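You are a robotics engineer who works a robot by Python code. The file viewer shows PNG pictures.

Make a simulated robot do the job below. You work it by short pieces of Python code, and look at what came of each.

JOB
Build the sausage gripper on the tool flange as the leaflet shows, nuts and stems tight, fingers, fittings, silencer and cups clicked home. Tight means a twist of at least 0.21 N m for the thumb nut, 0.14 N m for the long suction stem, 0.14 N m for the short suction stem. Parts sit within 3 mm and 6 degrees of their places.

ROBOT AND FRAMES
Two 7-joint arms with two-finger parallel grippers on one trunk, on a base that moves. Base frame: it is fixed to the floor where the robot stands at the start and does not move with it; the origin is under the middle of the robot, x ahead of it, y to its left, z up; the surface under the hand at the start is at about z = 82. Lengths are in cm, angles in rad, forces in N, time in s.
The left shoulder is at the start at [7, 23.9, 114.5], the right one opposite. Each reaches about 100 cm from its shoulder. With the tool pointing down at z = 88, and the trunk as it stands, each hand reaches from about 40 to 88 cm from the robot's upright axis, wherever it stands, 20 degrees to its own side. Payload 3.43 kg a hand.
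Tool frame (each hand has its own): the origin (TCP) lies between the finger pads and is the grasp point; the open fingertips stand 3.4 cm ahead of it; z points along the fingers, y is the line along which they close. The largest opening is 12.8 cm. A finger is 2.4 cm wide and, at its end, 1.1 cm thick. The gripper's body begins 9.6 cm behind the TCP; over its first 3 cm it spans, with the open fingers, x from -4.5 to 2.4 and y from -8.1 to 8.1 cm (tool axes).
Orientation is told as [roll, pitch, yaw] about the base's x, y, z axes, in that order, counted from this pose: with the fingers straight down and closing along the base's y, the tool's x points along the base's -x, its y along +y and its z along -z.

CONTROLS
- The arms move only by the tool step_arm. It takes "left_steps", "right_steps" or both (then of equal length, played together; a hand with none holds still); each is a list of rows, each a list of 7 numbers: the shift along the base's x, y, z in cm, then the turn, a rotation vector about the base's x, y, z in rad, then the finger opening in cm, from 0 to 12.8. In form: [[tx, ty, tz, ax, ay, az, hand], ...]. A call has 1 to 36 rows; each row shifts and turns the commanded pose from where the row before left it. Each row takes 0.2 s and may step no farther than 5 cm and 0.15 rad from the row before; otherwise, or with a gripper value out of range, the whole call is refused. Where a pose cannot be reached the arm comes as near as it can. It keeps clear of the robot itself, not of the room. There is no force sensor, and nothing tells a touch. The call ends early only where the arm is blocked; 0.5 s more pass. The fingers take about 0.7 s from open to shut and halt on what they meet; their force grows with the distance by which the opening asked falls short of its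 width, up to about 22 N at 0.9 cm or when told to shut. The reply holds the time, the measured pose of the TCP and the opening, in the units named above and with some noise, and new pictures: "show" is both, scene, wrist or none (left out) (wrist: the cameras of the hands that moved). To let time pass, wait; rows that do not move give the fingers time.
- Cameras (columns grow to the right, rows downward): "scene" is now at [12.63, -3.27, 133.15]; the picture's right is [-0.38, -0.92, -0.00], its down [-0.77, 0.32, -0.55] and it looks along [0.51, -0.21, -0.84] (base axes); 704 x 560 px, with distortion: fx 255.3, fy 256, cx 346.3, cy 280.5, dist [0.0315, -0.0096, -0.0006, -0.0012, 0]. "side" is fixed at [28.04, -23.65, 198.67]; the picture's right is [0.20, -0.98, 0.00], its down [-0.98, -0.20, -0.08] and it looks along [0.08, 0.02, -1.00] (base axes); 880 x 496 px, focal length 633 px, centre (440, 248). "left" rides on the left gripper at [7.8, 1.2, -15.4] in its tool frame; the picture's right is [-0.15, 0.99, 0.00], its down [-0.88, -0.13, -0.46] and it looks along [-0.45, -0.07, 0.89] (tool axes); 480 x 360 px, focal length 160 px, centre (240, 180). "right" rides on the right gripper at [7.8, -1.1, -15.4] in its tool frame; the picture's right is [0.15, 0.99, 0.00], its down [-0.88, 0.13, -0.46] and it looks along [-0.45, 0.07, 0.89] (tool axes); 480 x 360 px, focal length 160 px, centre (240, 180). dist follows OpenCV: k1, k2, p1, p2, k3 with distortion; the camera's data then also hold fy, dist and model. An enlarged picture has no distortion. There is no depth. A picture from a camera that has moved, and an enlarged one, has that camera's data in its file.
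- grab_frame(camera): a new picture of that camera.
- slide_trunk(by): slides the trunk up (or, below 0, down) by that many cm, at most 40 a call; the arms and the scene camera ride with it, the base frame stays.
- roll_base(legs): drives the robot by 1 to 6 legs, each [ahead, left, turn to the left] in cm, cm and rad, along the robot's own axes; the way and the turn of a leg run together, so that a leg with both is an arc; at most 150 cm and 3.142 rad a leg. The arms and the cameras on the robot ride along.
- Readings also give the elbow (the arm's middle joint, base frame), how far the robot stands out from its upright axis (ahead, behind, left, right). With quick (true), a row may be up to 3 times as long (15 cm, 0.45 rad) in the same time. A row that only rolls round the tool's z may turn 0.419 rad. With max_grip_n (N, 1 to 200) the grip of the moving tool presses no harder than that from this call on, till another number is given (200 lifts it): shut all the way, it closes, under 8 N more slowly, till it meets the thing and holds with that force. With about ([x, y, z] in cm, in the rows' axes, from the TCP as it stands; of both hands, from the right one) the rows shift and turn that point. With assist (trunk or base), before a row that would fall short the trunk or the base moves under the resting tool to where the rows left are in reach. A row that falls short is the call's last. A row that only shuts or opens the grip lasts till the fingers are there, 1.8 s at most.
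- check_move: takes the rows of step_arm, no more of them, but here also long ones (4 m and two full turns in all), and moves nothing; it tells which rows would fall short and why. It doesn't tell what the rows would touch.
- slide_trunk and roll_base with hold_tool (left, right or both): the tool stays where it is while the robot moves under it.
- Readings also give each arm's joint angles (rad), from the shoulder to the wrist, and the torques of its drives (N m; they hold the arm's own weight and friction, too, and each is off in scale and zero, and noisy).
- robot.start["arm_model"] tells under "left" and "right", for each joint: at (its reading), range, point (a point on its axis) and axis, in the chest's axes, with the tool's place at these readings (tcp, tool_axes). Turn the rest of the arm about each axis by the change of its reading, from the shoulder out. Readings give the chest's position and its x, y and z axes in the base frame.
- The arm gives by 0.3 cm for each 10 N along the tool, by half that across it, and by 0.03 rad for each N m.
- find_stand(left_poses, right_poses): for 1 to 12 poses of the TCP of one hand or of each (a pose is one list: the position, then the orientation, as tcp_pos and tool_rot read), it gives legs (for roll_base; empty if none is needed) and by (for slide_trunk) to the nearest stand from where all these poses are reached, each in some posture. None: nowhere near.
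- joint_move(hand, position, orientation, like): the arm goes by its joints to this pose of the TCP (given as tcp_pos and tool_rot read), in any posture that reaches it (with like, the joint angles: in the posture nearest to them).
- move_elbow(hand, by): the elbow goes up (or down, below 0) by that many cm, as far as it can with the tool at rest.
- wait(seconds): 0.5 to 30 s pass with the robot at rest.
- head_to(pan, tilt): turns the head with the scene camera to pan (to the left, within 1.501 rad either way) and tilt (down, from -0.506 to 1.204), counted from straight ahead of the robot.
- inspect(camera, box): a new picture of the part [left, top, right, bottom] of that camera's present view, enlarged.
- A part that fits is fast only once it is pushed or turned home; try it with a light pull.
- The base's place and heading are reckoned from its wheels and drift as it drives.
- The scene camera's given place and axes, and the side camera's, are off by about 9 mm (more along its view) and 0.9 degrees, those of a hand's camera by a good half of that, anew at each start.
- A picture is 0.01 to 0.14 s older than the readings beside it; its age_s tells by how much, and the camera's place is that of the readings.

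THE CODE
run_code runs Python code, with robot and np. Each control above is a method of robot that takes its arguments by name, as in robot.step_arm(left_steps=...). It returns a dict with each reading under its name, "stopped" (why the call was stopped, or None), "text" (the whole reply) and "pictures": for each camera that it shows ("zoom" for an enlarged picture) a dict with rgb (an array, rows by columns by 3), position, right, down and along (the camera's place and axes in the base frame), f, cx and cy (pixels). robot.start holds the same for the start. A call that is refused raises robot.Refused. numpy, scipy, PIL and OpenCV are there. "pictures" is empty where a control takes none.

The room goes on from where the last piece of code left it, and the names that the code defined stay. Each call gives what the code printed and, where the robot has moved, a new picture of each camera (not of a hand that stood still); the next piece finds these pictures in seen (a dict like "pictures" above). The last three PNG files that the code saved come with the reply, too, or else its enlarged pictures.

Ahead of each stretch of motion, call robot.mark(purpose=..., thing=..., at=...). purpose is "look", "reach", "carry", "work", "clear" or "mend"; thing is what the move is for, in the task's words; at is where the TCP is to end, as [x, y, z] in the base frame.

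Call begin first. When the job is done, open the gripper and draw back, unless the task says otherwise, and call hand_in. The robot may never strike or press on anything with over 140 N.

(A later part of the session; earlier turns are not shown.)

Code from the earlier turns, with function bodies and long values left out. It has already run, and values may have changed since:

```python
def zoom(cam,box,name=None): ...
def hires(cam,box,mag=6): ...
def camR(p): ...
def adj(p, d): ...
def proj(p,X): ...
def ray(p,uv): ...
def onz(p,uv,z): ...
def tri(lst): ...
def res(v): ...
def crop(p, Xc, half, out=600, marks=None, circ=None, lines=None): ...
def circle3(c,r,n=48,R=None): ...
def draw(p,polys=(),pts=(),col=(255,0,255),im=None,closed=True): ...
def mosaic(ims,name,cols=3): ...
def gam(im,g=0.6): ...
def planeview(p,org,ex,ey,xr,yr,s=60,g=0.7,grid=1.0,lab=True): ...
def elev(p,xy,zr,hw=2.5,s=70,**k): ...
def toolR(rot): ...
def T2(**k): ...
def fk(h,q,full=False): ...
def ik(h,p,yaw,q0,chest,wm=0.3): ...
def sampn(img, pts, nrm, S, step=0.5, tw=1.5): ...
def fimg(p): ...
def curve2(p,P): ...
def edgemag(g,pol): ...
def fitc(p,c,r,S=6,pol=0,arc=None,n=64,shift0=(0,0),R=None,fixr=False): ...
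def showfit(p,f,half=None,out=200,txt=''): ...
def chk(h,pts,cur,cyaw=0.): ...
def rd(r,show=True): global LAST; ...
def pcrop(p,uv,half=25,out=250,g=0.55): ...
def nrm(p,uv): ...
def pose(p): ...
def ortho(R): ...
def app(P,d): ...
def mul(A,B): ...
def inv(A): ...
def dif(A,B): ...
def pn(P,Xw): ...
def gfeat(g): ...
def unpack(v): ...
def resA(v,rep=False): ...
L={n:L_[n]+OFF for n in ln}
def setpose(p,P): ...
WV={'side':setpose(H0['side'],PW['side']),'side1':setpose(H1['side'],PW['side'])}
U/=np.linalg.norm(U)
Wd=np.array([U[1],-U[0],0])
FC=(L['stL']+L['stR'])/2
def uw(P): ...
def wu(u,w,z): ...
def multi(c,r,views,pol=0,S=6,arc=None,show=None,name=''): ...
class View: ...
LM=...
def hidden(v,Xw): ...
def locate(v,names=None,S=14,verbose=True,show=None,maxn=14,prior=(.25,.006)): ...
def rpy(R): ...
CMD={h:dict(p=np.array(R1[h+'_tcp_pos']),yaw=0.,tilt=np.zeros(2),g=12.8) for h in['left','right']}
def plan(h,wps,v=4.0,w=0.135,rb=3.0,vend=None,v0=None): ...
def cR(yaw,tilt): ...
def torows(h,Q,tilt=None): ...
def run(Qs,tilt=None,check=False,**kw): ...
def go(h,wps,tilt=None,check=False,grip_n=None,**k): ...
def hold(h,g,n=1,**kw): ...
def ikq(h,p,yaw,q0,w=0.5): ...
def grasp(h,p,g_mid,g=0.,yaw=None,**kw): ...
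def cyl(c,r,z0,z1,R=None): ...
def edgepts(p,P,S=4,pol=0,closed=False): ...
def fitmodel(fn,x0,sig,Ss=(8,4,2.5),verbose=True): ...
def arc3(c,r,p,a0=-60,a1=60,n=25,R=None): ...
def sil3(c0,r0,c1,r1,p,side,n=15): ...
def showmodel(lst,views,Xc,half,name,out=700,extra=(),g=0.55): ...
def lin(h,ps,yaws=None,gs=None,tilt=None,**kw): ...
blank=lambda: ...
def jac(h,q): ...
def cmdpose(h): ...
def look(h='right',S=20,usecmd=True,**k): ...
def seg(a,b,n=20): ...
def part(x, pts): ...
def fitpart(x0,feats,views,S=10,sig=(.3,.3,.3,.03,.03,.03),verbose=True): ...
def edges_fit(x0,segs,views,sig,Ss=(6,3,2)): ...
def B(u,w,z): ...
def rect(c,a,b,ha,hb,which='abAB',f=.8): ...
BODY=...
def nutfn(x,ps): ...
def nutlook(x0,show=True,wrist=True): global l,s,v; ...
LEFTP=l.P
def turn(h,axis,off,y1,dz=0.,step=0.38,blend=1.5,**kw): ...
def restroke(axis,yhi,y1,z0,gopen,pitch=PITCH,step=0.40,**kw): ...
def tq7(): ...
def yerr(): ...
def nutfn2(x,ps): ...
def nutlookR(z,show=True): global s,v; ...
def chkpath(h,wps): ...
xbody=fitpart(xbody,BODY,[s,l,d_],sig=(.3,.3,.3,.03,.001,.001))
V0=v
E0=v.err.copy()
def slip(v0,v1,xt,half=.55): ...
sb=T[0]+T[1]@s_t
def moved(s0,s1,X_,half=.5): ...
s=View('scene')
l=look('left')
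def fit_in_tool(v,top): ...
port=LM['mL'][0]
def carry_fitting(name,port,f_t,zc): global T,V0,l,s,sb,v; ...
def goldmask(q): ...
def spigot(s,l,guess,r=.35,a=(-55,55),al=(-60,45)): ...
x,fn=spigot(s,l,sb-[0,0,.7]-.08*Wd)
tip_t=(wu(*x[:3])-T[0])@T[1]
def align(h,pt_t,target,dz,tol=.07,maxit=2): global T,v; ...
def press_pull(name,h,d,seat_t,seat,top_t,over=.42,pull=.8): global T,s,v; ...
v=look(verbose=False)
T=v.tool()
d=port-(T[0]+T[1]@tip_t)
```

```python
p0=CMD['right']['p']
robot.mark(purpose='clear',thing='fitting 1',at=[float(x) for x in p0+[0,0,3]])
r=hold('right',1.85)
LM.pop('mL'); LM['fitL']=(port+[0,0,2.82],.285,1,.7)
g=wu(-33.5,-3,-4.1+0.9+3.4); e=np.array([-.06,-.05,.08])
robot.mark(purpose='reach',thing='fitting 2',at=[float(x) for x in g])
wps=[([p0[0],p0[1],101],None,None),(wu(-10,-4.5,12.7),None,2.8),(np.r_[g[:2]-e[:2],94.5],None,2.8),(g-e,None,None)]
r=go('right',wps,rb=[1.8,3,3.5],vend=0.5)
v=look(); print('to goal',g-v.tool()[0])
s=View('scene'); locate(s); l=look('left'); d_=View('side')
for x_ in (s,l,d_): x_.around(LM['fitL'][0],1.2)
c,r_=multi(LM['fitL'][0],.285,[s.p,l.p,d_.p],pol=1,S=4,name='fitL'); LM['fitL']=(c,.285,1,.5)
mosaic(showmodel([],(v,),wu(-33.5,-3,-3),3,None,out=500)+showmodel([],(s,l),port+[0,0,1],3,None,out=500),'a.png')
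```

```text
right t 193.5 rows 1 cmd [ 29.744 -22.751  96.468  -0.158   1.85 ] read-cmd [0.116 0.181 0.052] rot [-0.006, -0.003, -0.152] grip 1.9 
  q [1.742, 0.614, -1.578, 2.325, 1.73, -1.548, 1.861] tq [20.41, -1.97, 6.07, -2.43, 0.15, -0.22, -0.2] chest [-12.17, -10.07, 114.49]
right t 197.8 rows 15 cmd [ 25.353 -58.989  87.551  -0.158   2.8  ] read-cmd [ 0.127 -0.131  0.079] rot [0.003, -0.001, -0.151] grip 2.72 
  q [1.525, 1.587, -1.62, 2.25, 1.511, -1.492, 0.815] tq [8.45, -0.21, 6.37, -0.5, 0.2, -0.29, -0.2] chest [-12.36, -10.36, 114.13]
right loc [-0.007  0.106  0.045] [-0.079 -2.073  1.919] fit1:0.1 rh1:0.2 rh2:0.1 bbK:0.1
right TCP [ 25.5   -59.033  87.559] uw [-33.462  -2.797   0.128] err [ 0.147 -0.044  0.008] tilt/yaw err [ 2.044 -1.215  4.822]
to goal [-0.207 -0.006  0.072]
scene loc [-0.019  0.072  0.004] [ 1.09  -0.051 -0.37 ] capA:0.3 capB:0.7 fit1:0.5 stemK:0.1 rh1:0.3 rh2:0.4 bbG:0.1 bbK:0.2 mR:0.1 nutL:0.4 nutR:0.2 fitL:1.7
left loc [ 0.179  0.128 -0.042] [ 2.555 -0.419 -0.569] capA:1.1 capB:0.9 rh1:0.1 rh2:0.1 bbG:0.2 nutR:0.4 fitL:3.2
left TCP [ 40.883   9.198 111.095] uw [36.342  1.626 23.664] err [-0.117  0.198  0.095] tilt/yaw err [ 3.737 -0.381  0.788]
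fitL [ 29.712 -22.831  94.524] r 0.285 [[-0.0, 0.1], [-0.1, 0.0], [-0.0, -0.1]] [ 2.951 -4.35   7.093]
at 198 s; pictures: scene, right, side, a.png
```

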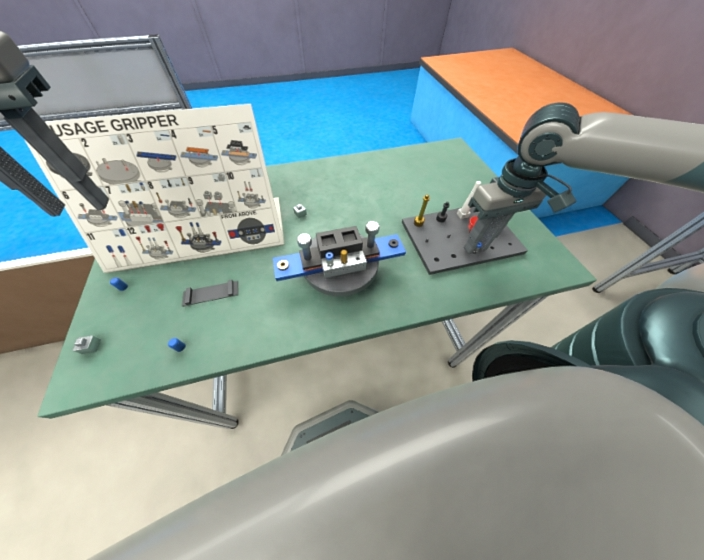

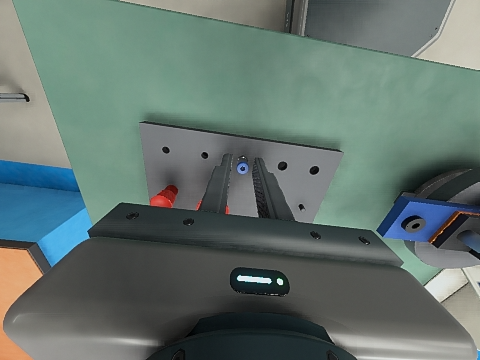

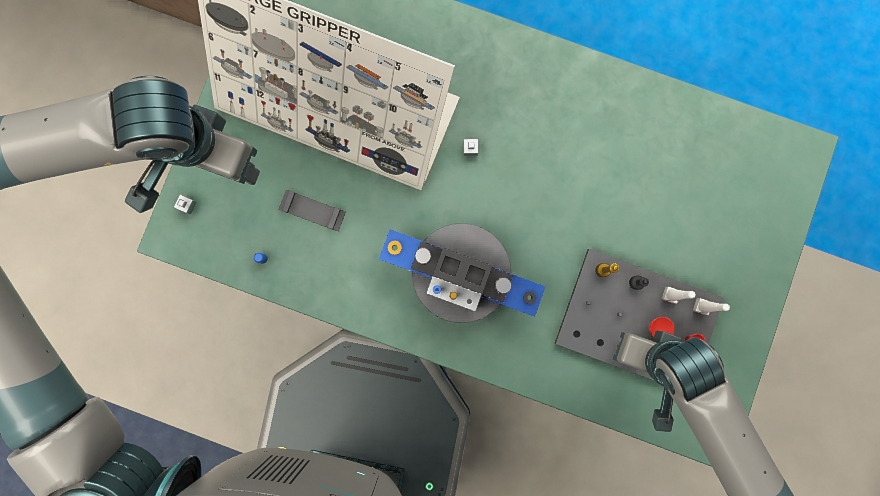

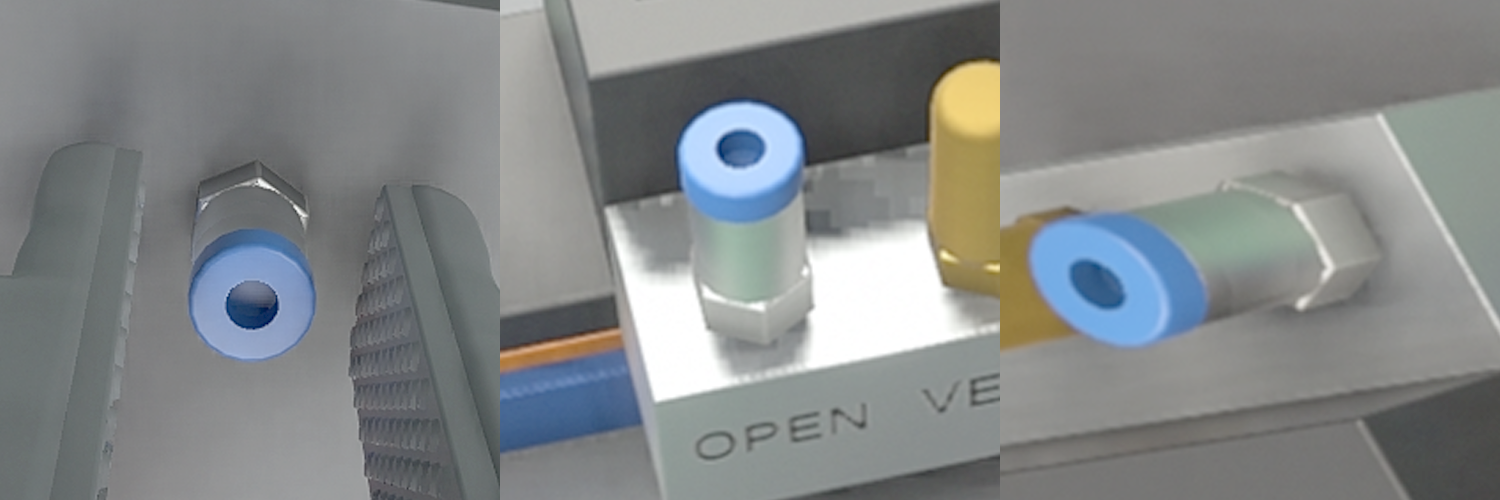

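```python
LM.pop('fitL')
s=View('scene'); locate(s); l=View('left'); l.P=LEFTP; locate(l); d_=View('side')
def hexa(c,R=.75,ph=0):
    t=np.radians(np.arange(6)*60+ph); return np.array(c)+R*(np.cos(t)[:,None]*Wd+np.sin(t)[:,None]*U)
pM=part(xbody,BODY['mM'][0])[0]; pL=part(xbody,BODY['mL'][0])[0]; pR=part(xbody,BODY['mR'][0])[0]
for x_ in (s,l,d_): x_.around(pL+[0,0,1.5],2.2); x_.around(pM+[0,0,1.5],2.2); x_.around(pR,1)
c,r_=multi(pL+[0,0,2.9],.285,[s.p,l.p,d_.p],pol=1,S=4,name='fitL')
ex=[hexa(pL),hexa(pL+[0,0,.6]),circle3(pL+[0,0,2.8],.285),hexa(pM),hexa(pM+[0,0,.6]),circle3(pM+[0,0,2.9],.55),circle3(pR,.45)]
pp=showmodel([],(s,l),(pL+pM)/2+[0,0,1.4],3.0,None,out=900,extra=ex,g=1.0)
mosaic(pp,'a.png')
pp=[]
for k in ['scene0','scene1','left1']:
    c1=wu(-33.5,-3,-4.1); c2=wu(-43.5,-3,-4.1)
    for cc,top in ((c1,circle3(c1+[0,0,2.8],.285)),(c2,circle3(c2+[0,0,2.9],.55))):
        if k=='left1' and cc is c2: continue
        q=crop(WV[k],cc+[0,0,1.4],1.8,450); pp.append(draw(q,[hexa(cc),hexa(cc+[0,0,.6]),top],col=(0,255,0)))
mosaic(pp,'b.png',3)
```

```text
scene loc [-0.028  0.033  0.001] [ 0.438  0.096 -0.431] capA:0.3 capB:0.5 fit1:0.5 stemK:0.1 rh1:0.3 rh2:0.4 bbG:0.0 bbK:0.2 mR:0.2 nutL:0.3 nutR:0.0
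left loc [-0.189  0.03   0.018] [0.447 1.237 0.625] capA:0.7 capB:0.4 rh1:0.0 rh2:0.0 bbG:0.1 nutL:0.2 nutR:0.3
fitL [ 29.712 -22.831  94.538] r 0.285 [[0.0, 0.0], [-0.1, -0.0], [-0.0, -0.1]] [ 2.951 -4.35   7.107]
at 198 s; pictures: a.png, b.png
```

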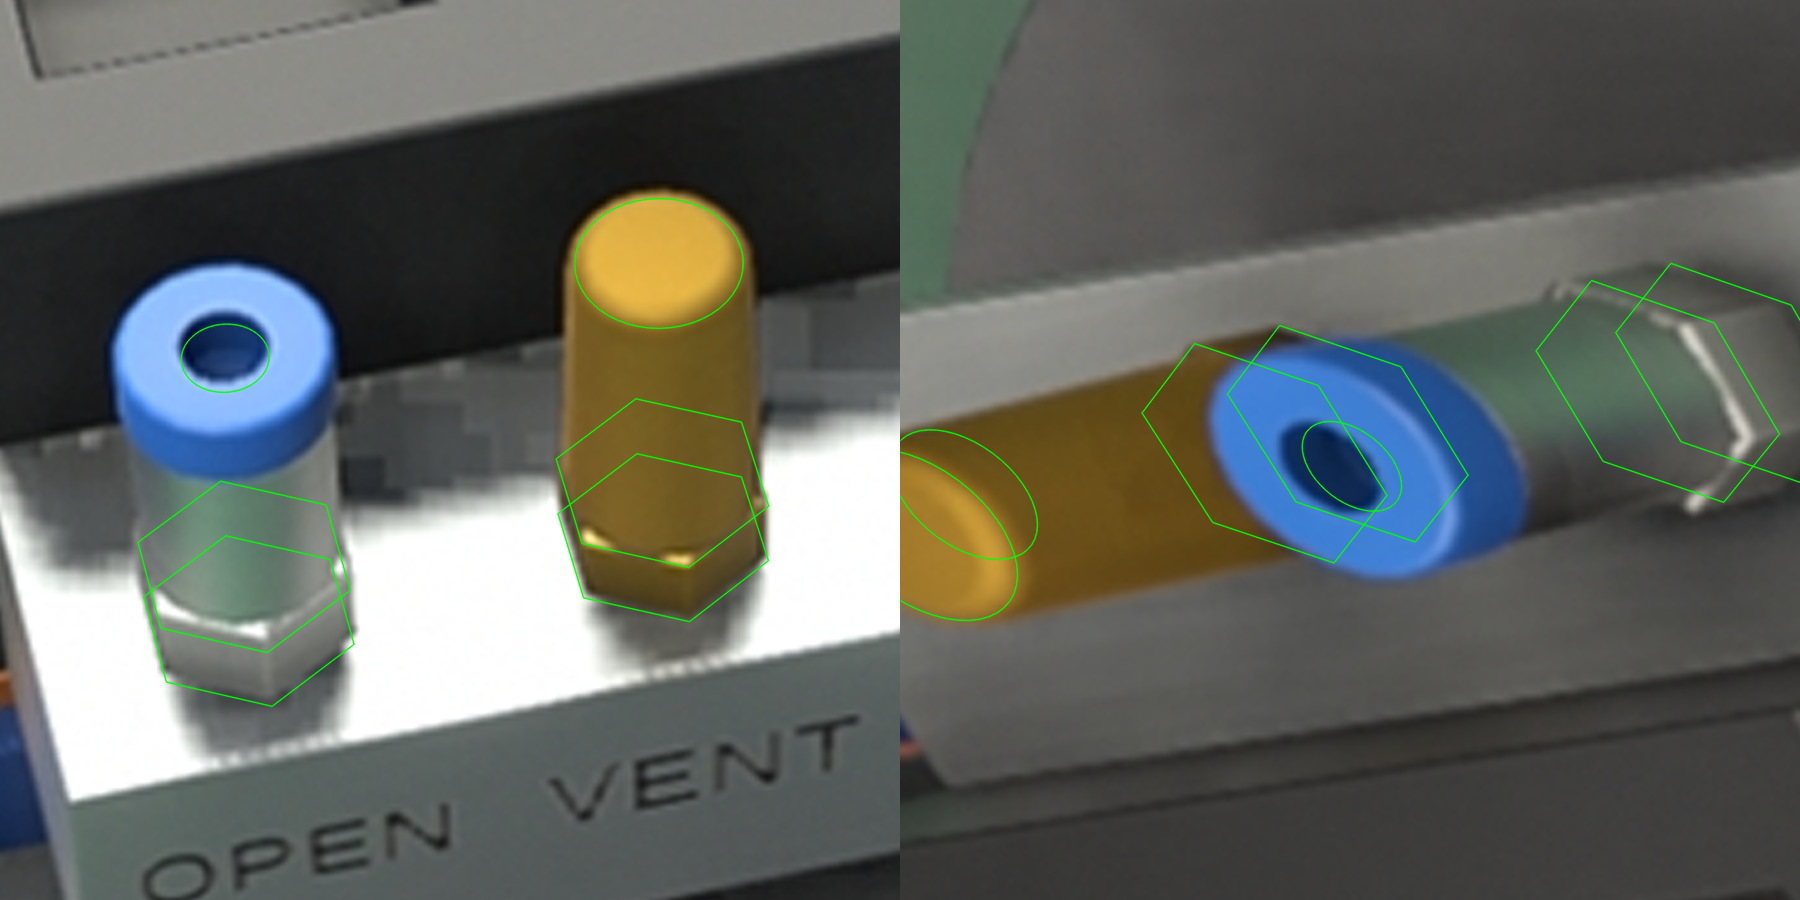

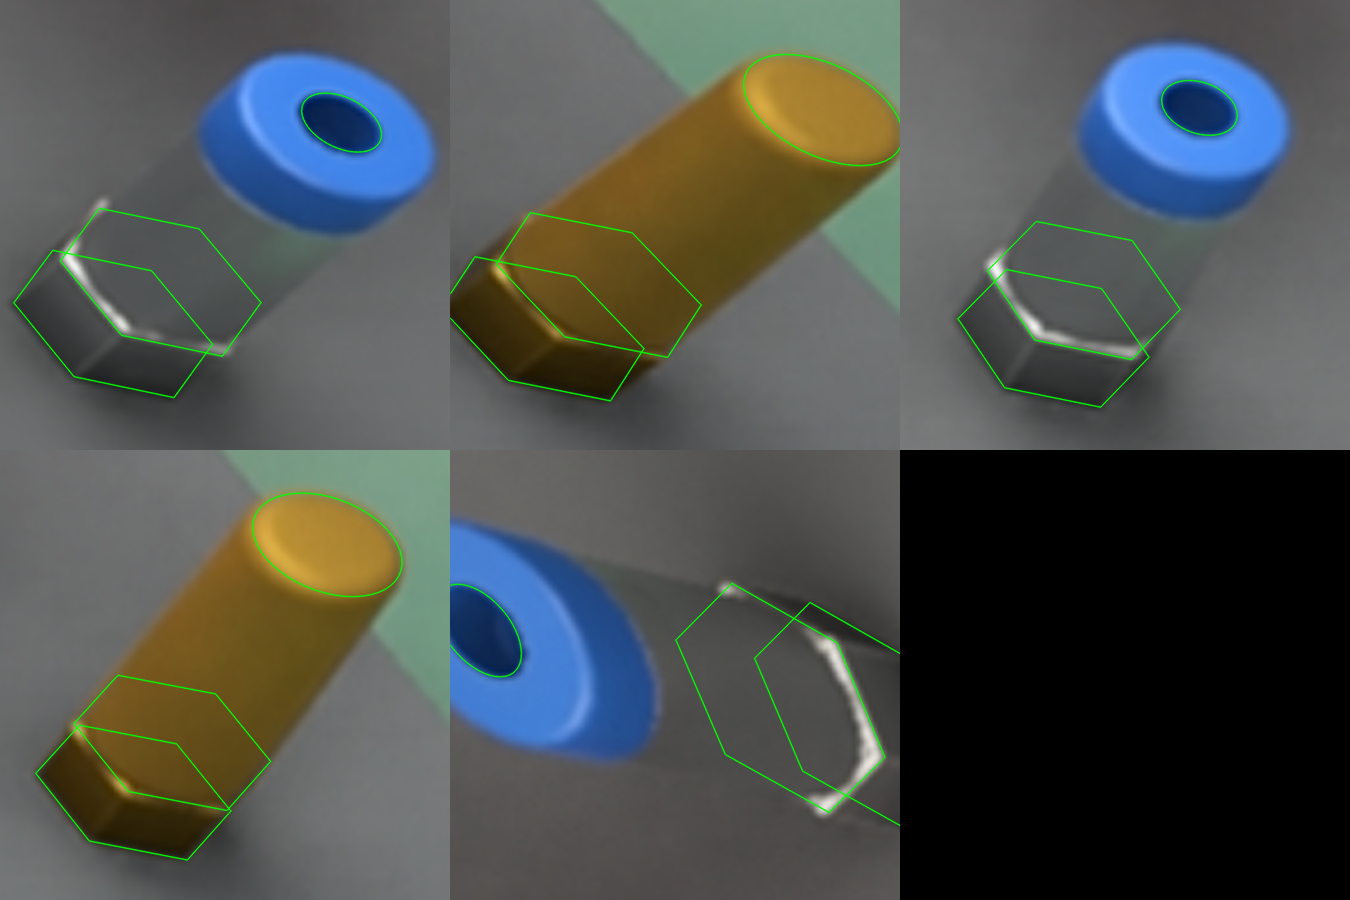

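```python
robot.mark(purpose='reach',thing='fitting 2',at=[float(x) for x in CMD['right']['p']])
r=grasp('right',CMD['right']['p']-0.02*U-0.14*Wd,2.1)
LM.pop('fit1')
v=look(); ft=fit_in_tool(v,L['fit1']); print(ft); f_t=ft+[0,0,2.78]
port=pR; LM.pop('mR')
carry_fitting('fitting 2',port,f_t,12.6)
x,fn=spigot(s,l,sb-[0,0,.85]); print('tip off port',x[:3]-uw(port))
```

```text
right t 198.5 rows 2 cmd [ 25.211 -58.986  87.551  -0.158   0.   ] read-cmd [ 0.159 -0.004 -0.091] rot [-0.005, -0.001, -0.153] grip 1.31 
  q [1.525, 1.587, -1.616, 2.257, 1.508, -1.501, 0.824] tq [7.14, 0.95, 5.4, -0.44, 0.38, -0.42, -0.28] chest [-12.34, -10.36, 114.13]
right loc [0.035 0.189 0.024] [-0.535 -0.39   0.519] rh1:0.1 rh2:0.1 bbK:0.0
right TCP [ 25.43  -58.96   87.619] uw [-33.401  -2.877   0.188] err [0.218 0.026 0.068] tilt/yaw err [-5.037 -1.551  4.836]
top [-33.415  -3.042  -1.321] 0.2954400562076423 1.0
[ 0.167 -0.006  1.509]
right t 202.5 rows 14 cmd [ 28.921 -28.529  96.987  -0.158   0.   ] read-cmd [-0.101  0.019  0.153] rot [-0.003, -0.001, -0.153] grip 1.31 
  q [1.747, 0.785, -1.562, 2.391, 1.749, -1.574, 1.758] tq [18.08, -2.23, 5.24, -2.54, 0.04, -0.08, -0.25] chest [-12.37, -10.29, 114.42]
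right loc [ 0.042 -0.02  -0.095] [ 4.091  0.843 -0.552] capB:0.5 cupB:0.7 stemK:0.3 rh1:0.2 rh2:0.2 bbG:0.1 bbK:0.3
right TCP [ 28.826 -28.47   97.031] uw [-2.756 -4.335  9.6  ] err [-0.096  0.059  0.044] tilt/yaw err [-3.066  3.126  6.319]
base off port [ 0.077 -0.196  1.145]
top [ 28.607 -28.461  95.607] r 0.290 [[-0.3, -0.4], [-0.3, -0.2]] [-2.782 -4.553  8.176]
top off [ 0.072 -0.232  4.009]
fit [-2.881 -4.227  4.128  0.35 ] +- [0.024 0.058 0.075 0.017] med res [0.05, 2.63]
tip off port [-0.027  0.093 -0.039]
at 203 s; pictures: scene, right, side, a.png
```

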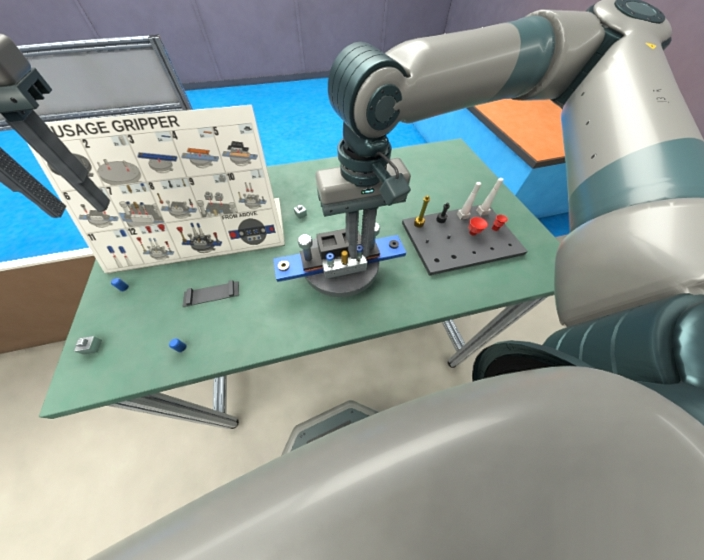

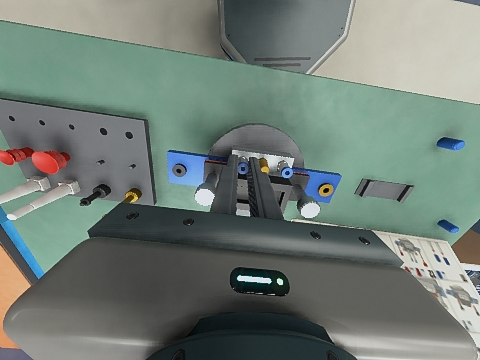

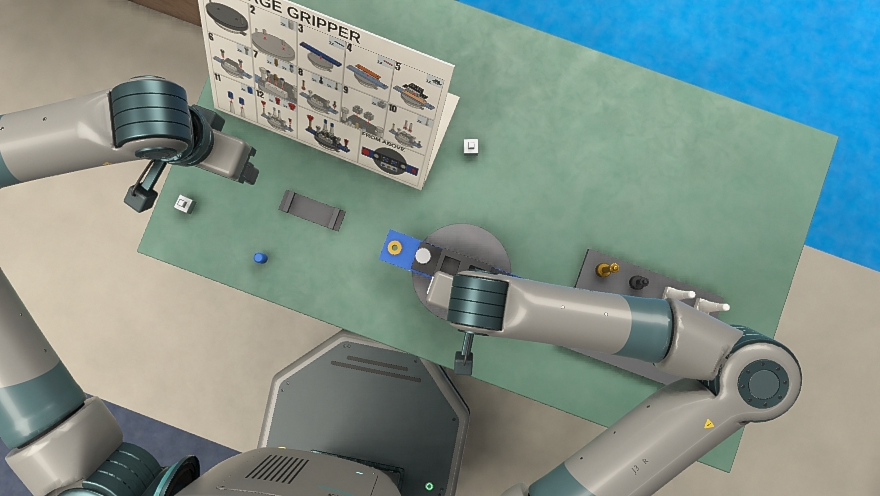

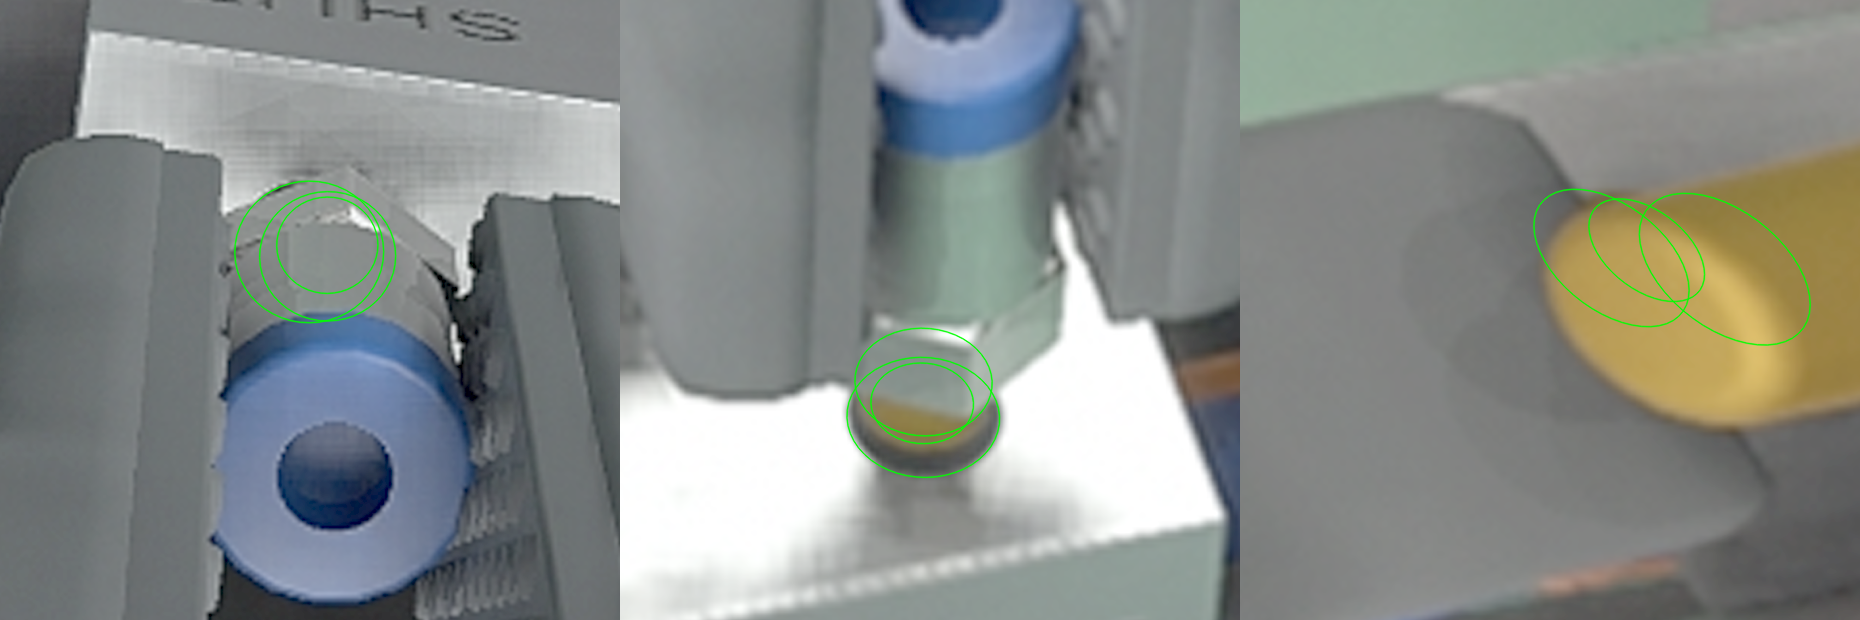

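```python
top=port+0.072*U-0.232*Wd+[0,0,4.009]; ztip=uw(top)[2]-3.67
q=s.crop(top-[0,0,3.67],1.2,int(2.4*s.f/56)); m=np.clip(goldmask(q)/.2,0,1); q['rgb']=np.repeat((m*255).astype(np.uint8)[...,None],3,2); q.pop('_f',None)
fn=lambda x:[(q,arc3(wu(x[0],x[1],ztip),.357,q,-50,50))]
x=fitmodel(fn,uw(top)[:2],[.2,.2],Ss=(4,2.5,2)); print('tip off',x-uw(port)[:2])
tip=(wu(x[0],x[1],ztip)*.6+(top-[0,0,3.67])*.4); tip_t=(tip-T[0])@T[1]; print(tip_t)
d=port-tip; d[2]=0
r=lin('right',[CMD['right']['p']+d*[.85,.85,0]-[0,0,.15]]); v=look(verbose=False); T=v.tool(); d=port-(T[0]+T[1]@tip_t); print('off',-uw(port)+uw(T[0]+T[1]@tip_t)); blank()
```

```text
fit [-2.792 -4.498] +- [0.012 0.008] med res [0.05]
tip off [ 0.062 -0.177]
[ 0.169 -0.014  5.094]
right t 203.2 rows 1 cmd [ 29.08  -28.611  96.837  -0.158   0.   ] read-cmd [-0.19  -0.049  0.083] rot [-0.003, -0.001, -0.153] grip 1.31 
  q [1.744, 0.787, -1.564, 2.388, 1.745, -1.574, 1.751] tq [18.11, -1.9, 5.42, -2.88, 0.05, -0.25, -0.27] chest [-12.37, -10.29, 114.42]
right TCP [ 28.96  -28.619  96.87 ] uw [-2.883 -4.179  9.439] err [-0.12  -0.008  0.033] tilt/yaw err [-3.073  3.443  6.947]
off [-0.06  -0.045  0.178]
at 203 s; pictures: scene, side
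```

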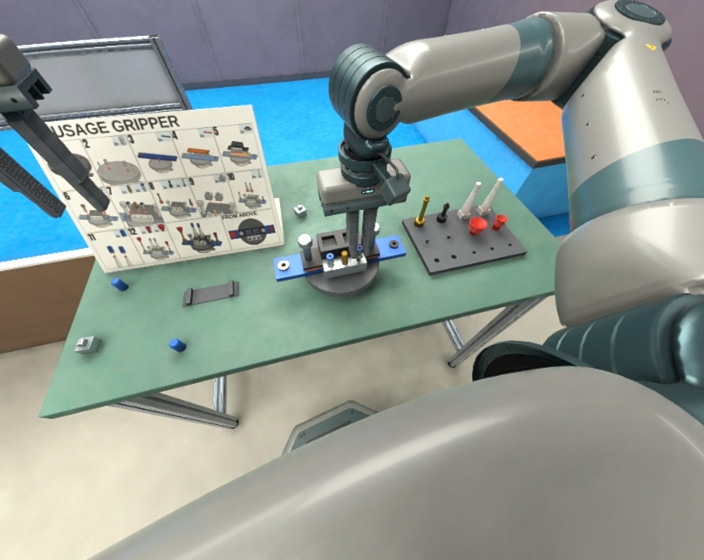

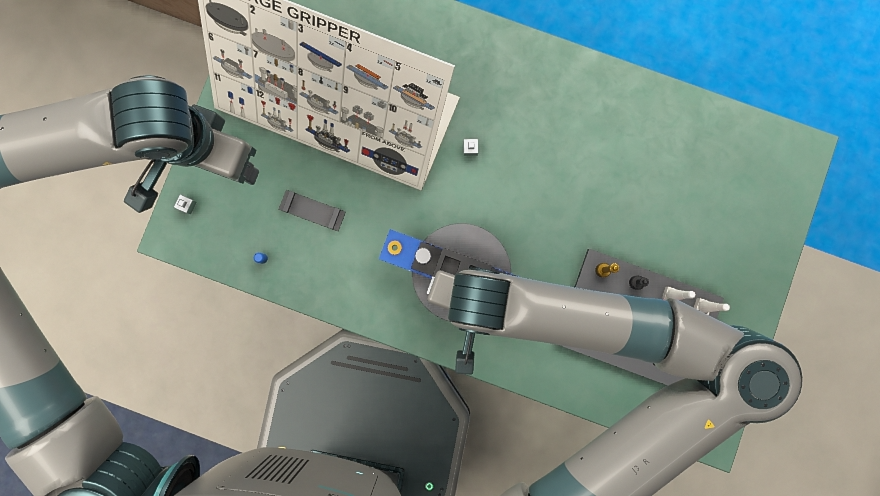

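```python
def press(name,h,d,seat_t,seat,top_t,over=.5):
    global v,s,T,E0,V0
    V0=v; gap=(T[0]+T[1]@seat_t-seat)[2]; p0=CMD[h]['p']+d*[1,1,0]; E0=v.err[2]
    robot.mark(purpose='work',thing=name,at=[float(a) for a in p0-[0,0,gap]])
    zs=list(np.arange(.15,gap+over-.12,.3))+[gap+over]
    r=lin(h,[p0-[0,0,z] for z in zs])
    v=look(h,usecmd=False,verbose=False); T=v.tool(); off=uw(T[0]+T[1]@seat_t)-uw(seat); sl=slip(V0,v,top_t)
    print('PRESSED: seat off',off,'push %.2f cm'%(v.err[2]-E0),'slip',sl)
    s=View('scene'); locate(s,verbose=False); return off
off=press('fitting 2','right',0.07*U,tip_t-[0,0,.87],port,tip_t-[0,0,3.67],over=.55)
top=port+[0,0,2.82]; v.around(top,1.2); s.around(top,1.2)
c,r_=multi(top,.285,[v.p,s.p],pol=1,S=5,name='top')
showmodel([],(v,s),port+[0,0,1.2],2.2,'a.png',out=560,extra=[hexa(port),circle3(port+[0,0,2.82],.285)])
```

```text
right t 204.7 rows 6 cmd [ 29.091 -28.542  95.239  -0.158   0.   ] read-cmd [-0.071 -0.028  0.741] rot [-0.005, 0.001, -0.153] grip 1.31 
  q [1.721, 0.785, -1.576, 2.384, 1.717, -1.567, 1.749] tq [13.9, -2.66, 2.28, -2.88, -0.81, 0.45, -0.29] chest [-12.52, -10.3, 114.57]
right TCP [ 29.031 -28.574  95.867] uw [-2.827 -4.117  8.437] err [-0.06  -0.032  0.629] tilt/yaw err [-4.267  5.103  7.016]
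PRESSED: seat off [-0.007  0.014  0.046] push 0.60 cm slip (array([0.   , 0.011]), 0.9906843304634094)
top [ 28.826 -28.569  94.433] r 0.287 [[-0.2, -0.2], [-0.2, -0.1]] [-2.854 -4.319  7.003]
at 205 s; pictures: scene, right, side, a.png
```

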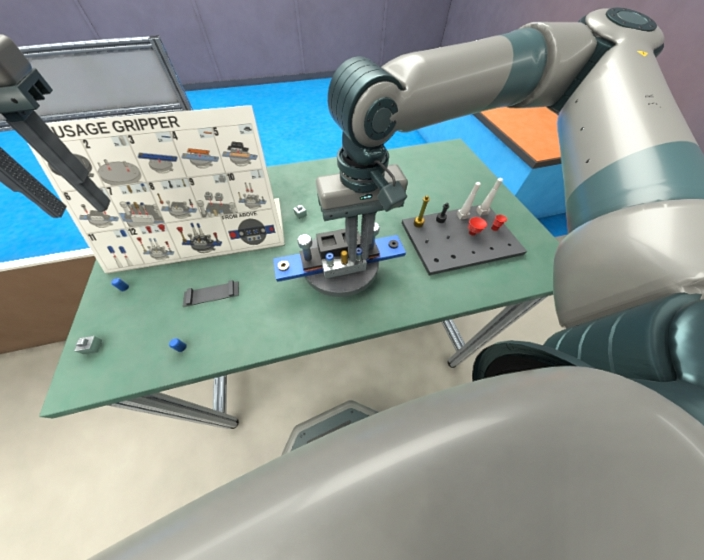

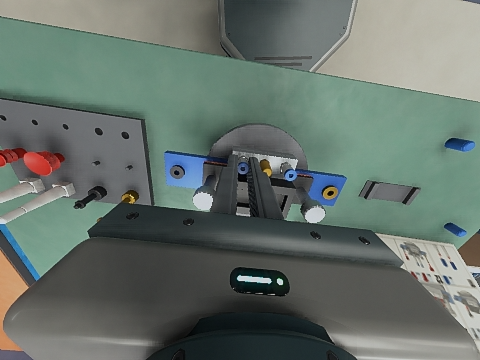

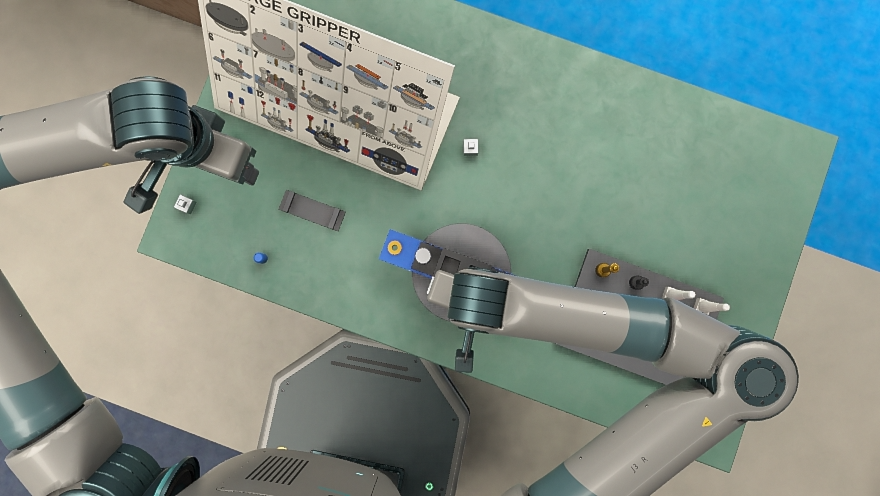

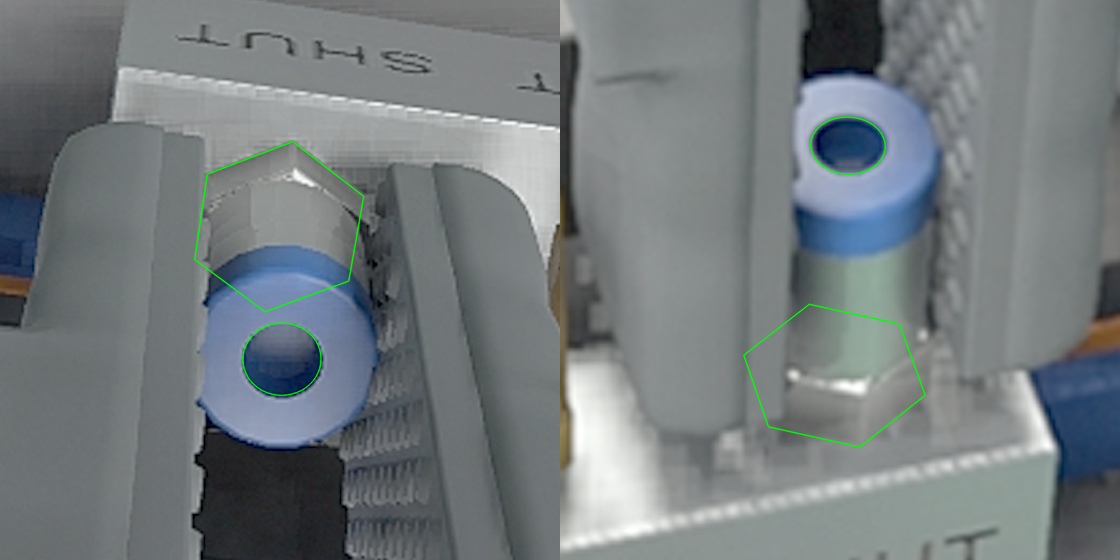

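```python
def pull(h,top_t,up,side=(0,0)):
    global v,s,T
    V1_,S1,T1=v,s,T; p1=CMD[h]['p']+[side[0],side[1],0]; top=T[0]+T[1]@top_t; S1.around(top,1.3); V1_.around(top,1.3)
    r=lin(h,[p1+[0,0,z] for z in (up*.6,up)])
    v=look(h,usecmd=False,verbose=False); s=View('scene'); locate(s,verbose=False); T=v.tool()
    print('PULLED: TCP rose',T[0]-T1[0],'slip',slip(V1_,v,top_t),'part moved in head view',moved(S1,s,top,.6))
pull('right',tip_t-[0,0,3.67],.8,(-.08,-.04)); blank()
```

```text
right t 205.4 rows 2 cmd [ 29.011 -28.582  96.039  -0.158   0.   ] read-cmd [ 0.019  0.002 -0.059] rot [-0.005, 0.001, -0.153] grip 1.31 
  q [1.723, 0.785, -1.573, 2.389, 1.721, -1.569, 1.754] tq [20.62, -2.55, 7.05, -2.87, -0.27, -0.1, -0.15] chest [-12.32, -10.24, 114.41]
right TCP [ 29.034 -28.578  95.862] uw [-2.831 -4.112  8.431] err [ 0.024  0.004 -0.177] tilt/yaw err [-3.236  5.286  6.78 ]
PULLED: TCP rose [ 0.004 -0.004 -0.005] slip (array([0., 0.]), 0.9983896613121033) part moved in head view (array([ 0.   , -0.012]), 0.994)
at 205 s; pictures: scene, side
```

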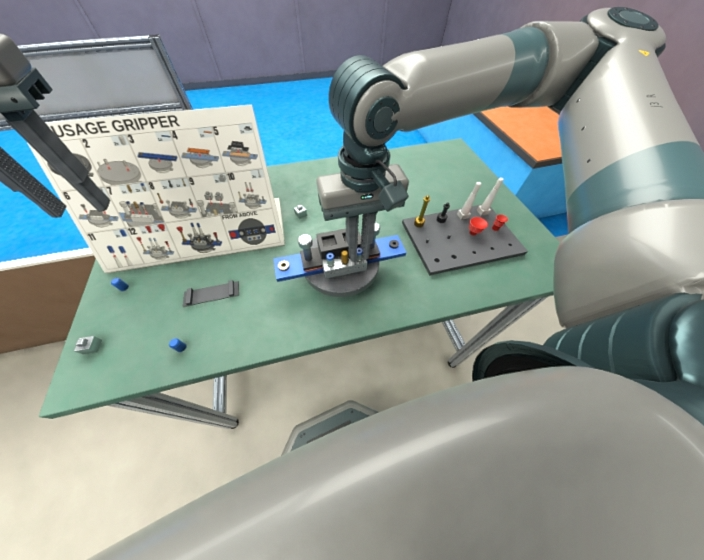

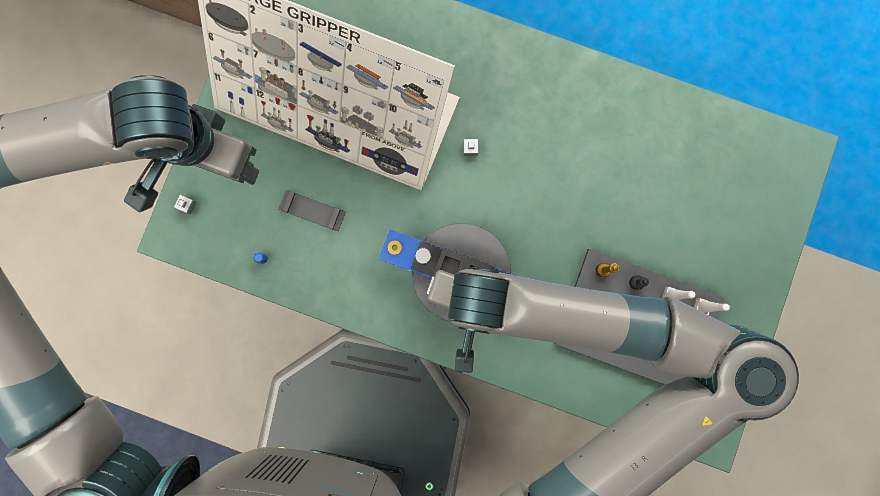

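```python
p0=CMD['right']['p']-[0,0,.12]
robot.mark(purpose='clear',thing='fitting 2',at=[float(x) for x in p0+[0,0,3]])
r=lin('right',[p0,p0],gs=[0,1.9])
g=pL+[0,0,2.8-1.5+3.4]; hv=pL+[0,0,2.93+.35+3.4]; e=np.array([-.03,0.0,.03])
robot.mark(purpose='mend',thing='fitting 1',at=[float(x) for x in g])
zt=FC[2]+11.7
r=lin('right',[p0+[0,0,.8],p0+[0,0,2.0],np.r_[p0[:2],zt-.2],np.r_[p0[:2]*.9+.1*(hv-e)[:2],zt],np.r_[p0[:2]*.55+.45*(hv-e)[:2],zt],np.r_[p0[:2]*.15+.85*(hv-e)[:2],zt],np.r_[(hv-e)[:2],zt-.3],hv-e])
v=look(); T=v.tool(); print('to goal',uw(g)-uw(T[0]))
s=View('scene'); locate(s,verbose=False)
for nm,pp_ in (('fitR',pR),('fitL',pL)):
    top=pp_+[0,0,2.85]; v.around(top,1.2); s.around(top,1.2); c,r_=multi(top,.285,[v.p,s.p],pol=1,S=6,name=nm)
showmodel([],(v,s),pM+[0,0,2],5,'a.png',out=700,extra=[circle3(pL+[0,0,2.82],.285),circle3(pR+[0,0,2.82],.285),hexa(pR),hexa(pL),hexa(pM)],g=.9)
```

```text
right t 206.2 rows 2 cmd [ 29.011 -28.582  95.919  -0.158   1.9  ] read-cmd [0.039 0.022 0.051] rot [-0.005, 0.001, -0.153] grip 1.9 
  q [1.724, 0.785, -1.573, 2.388, 1.723, -1.569, 1.752] tq [18.06, -2.4, 5.24, -2.73, 0.12, -0.12, -0.28] chest [-12.35, -10.21, 114.46]
right t 208.2 rows 8 cmd [ 29.763 -22.84   98.247  -0.158   1.9  ] read-cmd [-0.183 -0.15   0.073] rot [-0.005, 0.001, -0.153] grip 1.9 
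  q [1.773, 0.627, -1.555, 2.318, 1.782, -1.562, 1.841] tq [19.48, -1.6, 5.55, -2.8, 0.06, -0.11, -0.23] chest [-12.33, -10.21, 114.4]
right loc [-0.146  0.016 -0.157] [ 4.529  1.216 -0.773] capA:1.3 capB:0.5 cupB:0.9 stemK:0.3 rim:0.2 rh1:0.2 rh2:0.2 bbG:0.2 bbK:0.4
right TCP [ 29.662 -22.962  98.362] uw [ 2.814 -4.379 10.931] err [-0.102 -0.123  0.114] tilt/yaw err [-4.893  5.598  6.673]
to goal [ 0.132  0.051 -2.064]
fitR [ 28.831 -28.577  94.425] r 0.288 [[-0.1, -0.0], [-0.1, 0.0]] [-2.861 -4.313  6.994]
fitL [ 29.721 -22.833  94.548] r 0.288 [[-0.1, -0.1], [-0.1, -0.0]] [ 2.951 -4.341  7.118]
at 208 s; pictures: scene, right, side, a.png
```

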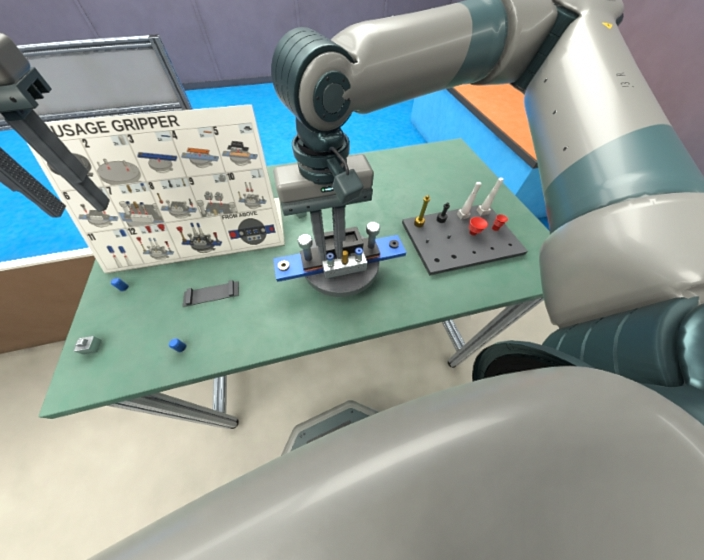

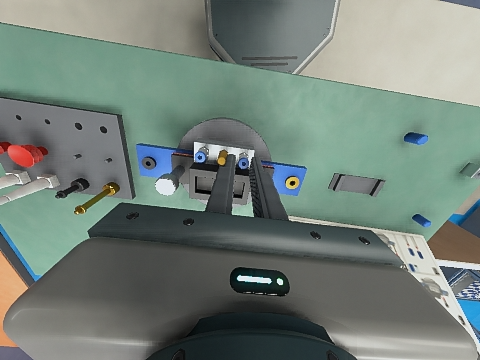

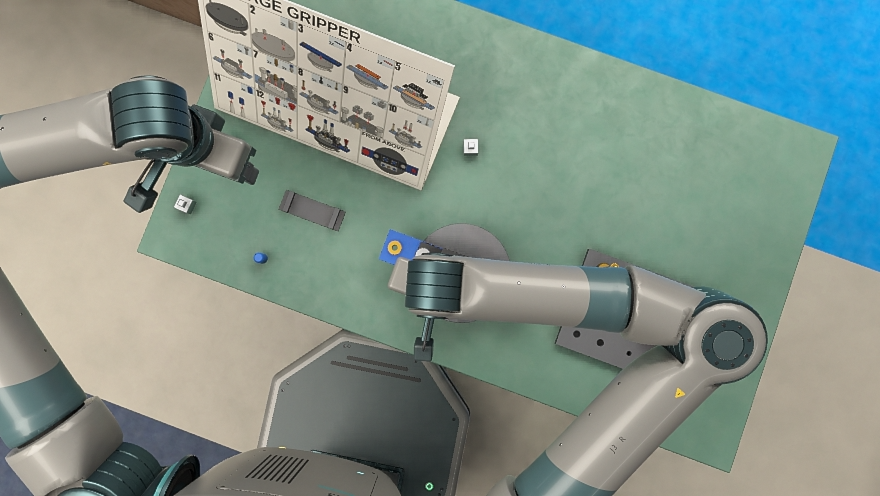

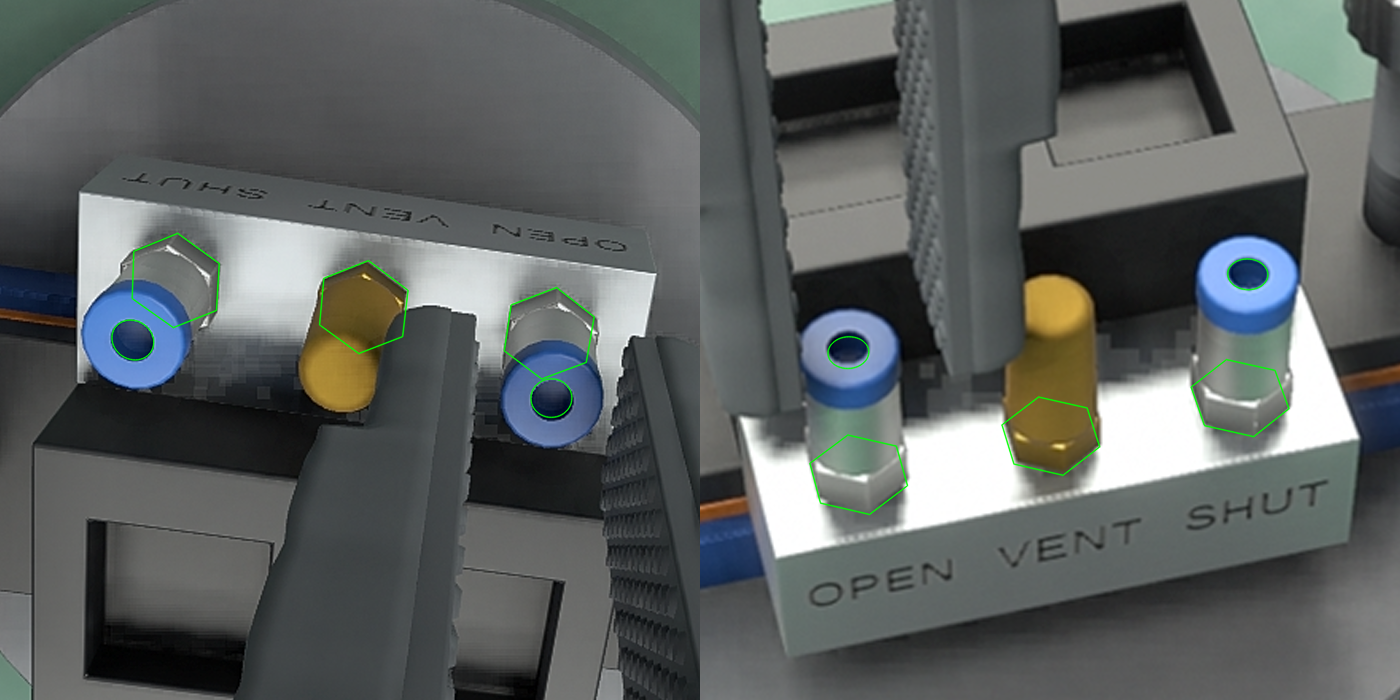

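```python
p0=CMD['right']['p']+0.12*U
r=lin('right',[p0-[0,0,z] for z in (.2,.8,1.5,2.0)])
v=look(verbose=False); T=v.tool(); print(uw(T[0])-uw(pL))
r=hold('right',0.)
v=look(verbose=False); T=v.tool(); top_t=(c-T[0])@T[1]; print(top_t)
off=press('fitting 1','right',np.zeros(3),top_t+[0,0,2.82],pL,top_t,over=.55)
top=pL+[0,0,2.82]; v.around(top,1.2); s.around(top,1.2)
c,r_=multi(top,.285,[v.p,s.p],pol=1,S=5,name='top'); blank()
```

```text
right t 209.5 rows 4 cmd [ 29.782 -22.721  96.247  -0.158   1.9  ] read-cmd [-0.292 -0.089 -0.097] rot [-0.005, 0.001, -0.153] grip 1.9 
  q [1.735, 0.621, -1.58, 2.33, 1.724, -1.546, 1.855] tq [19.52, -2.32, 5.49, -2.83, 0.06, -0.1, -0.23] chest [-12.34, -10.2, 114.4]
right TCP [ 29.623 -22.776  96.133] uw [ 2.992 -4.446  8.703] err [-0.159 -0.054 -0.114] tilt/yaw err [-4.343  5.095  6.393]
[ 0.046 -0.119  4.536]
right t 210.1 rows 1 cmd [ 29.782 -22.721  96.247  -0.158   0.   ] read-cmd [-0.102  0.021 -0.167] rot [-0.005, 0.005, -0.151] grip 1.29 
  q [1.733, 0.618, -1.581, 2.327, 1.726, -1.546, 1.855] tq [20.6, -2.42, 6.01, -2.59, 0.2, -0.12, -0.21] chest [-12.33, -10.2, 114.39]
right TCP [ 29.646 -22.71   96.101] uw [ 3.061 -4.435  8.67 ] err [-0.137  0.012 -0.146] tilt/yaw err [-4.719  5.953  6.553]
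[-0.103 -0.103  1.553]
right t 211.0 rows 3 cmd [ 29.782 -22.721  95.566  -0.158   0.   ] read-cmd [-0.152 -0.169  0.444] rot [-0.008, 0.003, -0.151] grip 1.29 
  q [1.73, 0.618, -1.583, 2.325, 1.721, -1.546, 1.854] tq [16.79, -2.73, 3.63, -3.0, -0.56, 0.5, -0.27] chest [-12.52, -10.19, 114.37]
right TCP [ 29.658 -22.77   95.946] uw [ 3.003 -4.413  8.515] err [-0.124 -0.048  0.379] tilt/yaw err [-5.158  6.377  6.612]
PRESSED: seat off [-0.068 -0.01  -0.025] push 0.53 cm slip (array([0., 0.]), 0.9996960759162903)
top [ 29.741 -22.804  94.431] r 0.287 [[-0.2, -0.2], [-0.2, -0.0]] [ 2.982 -4.326  7.   ]
at 211 s; pictures: scene, right, side
```

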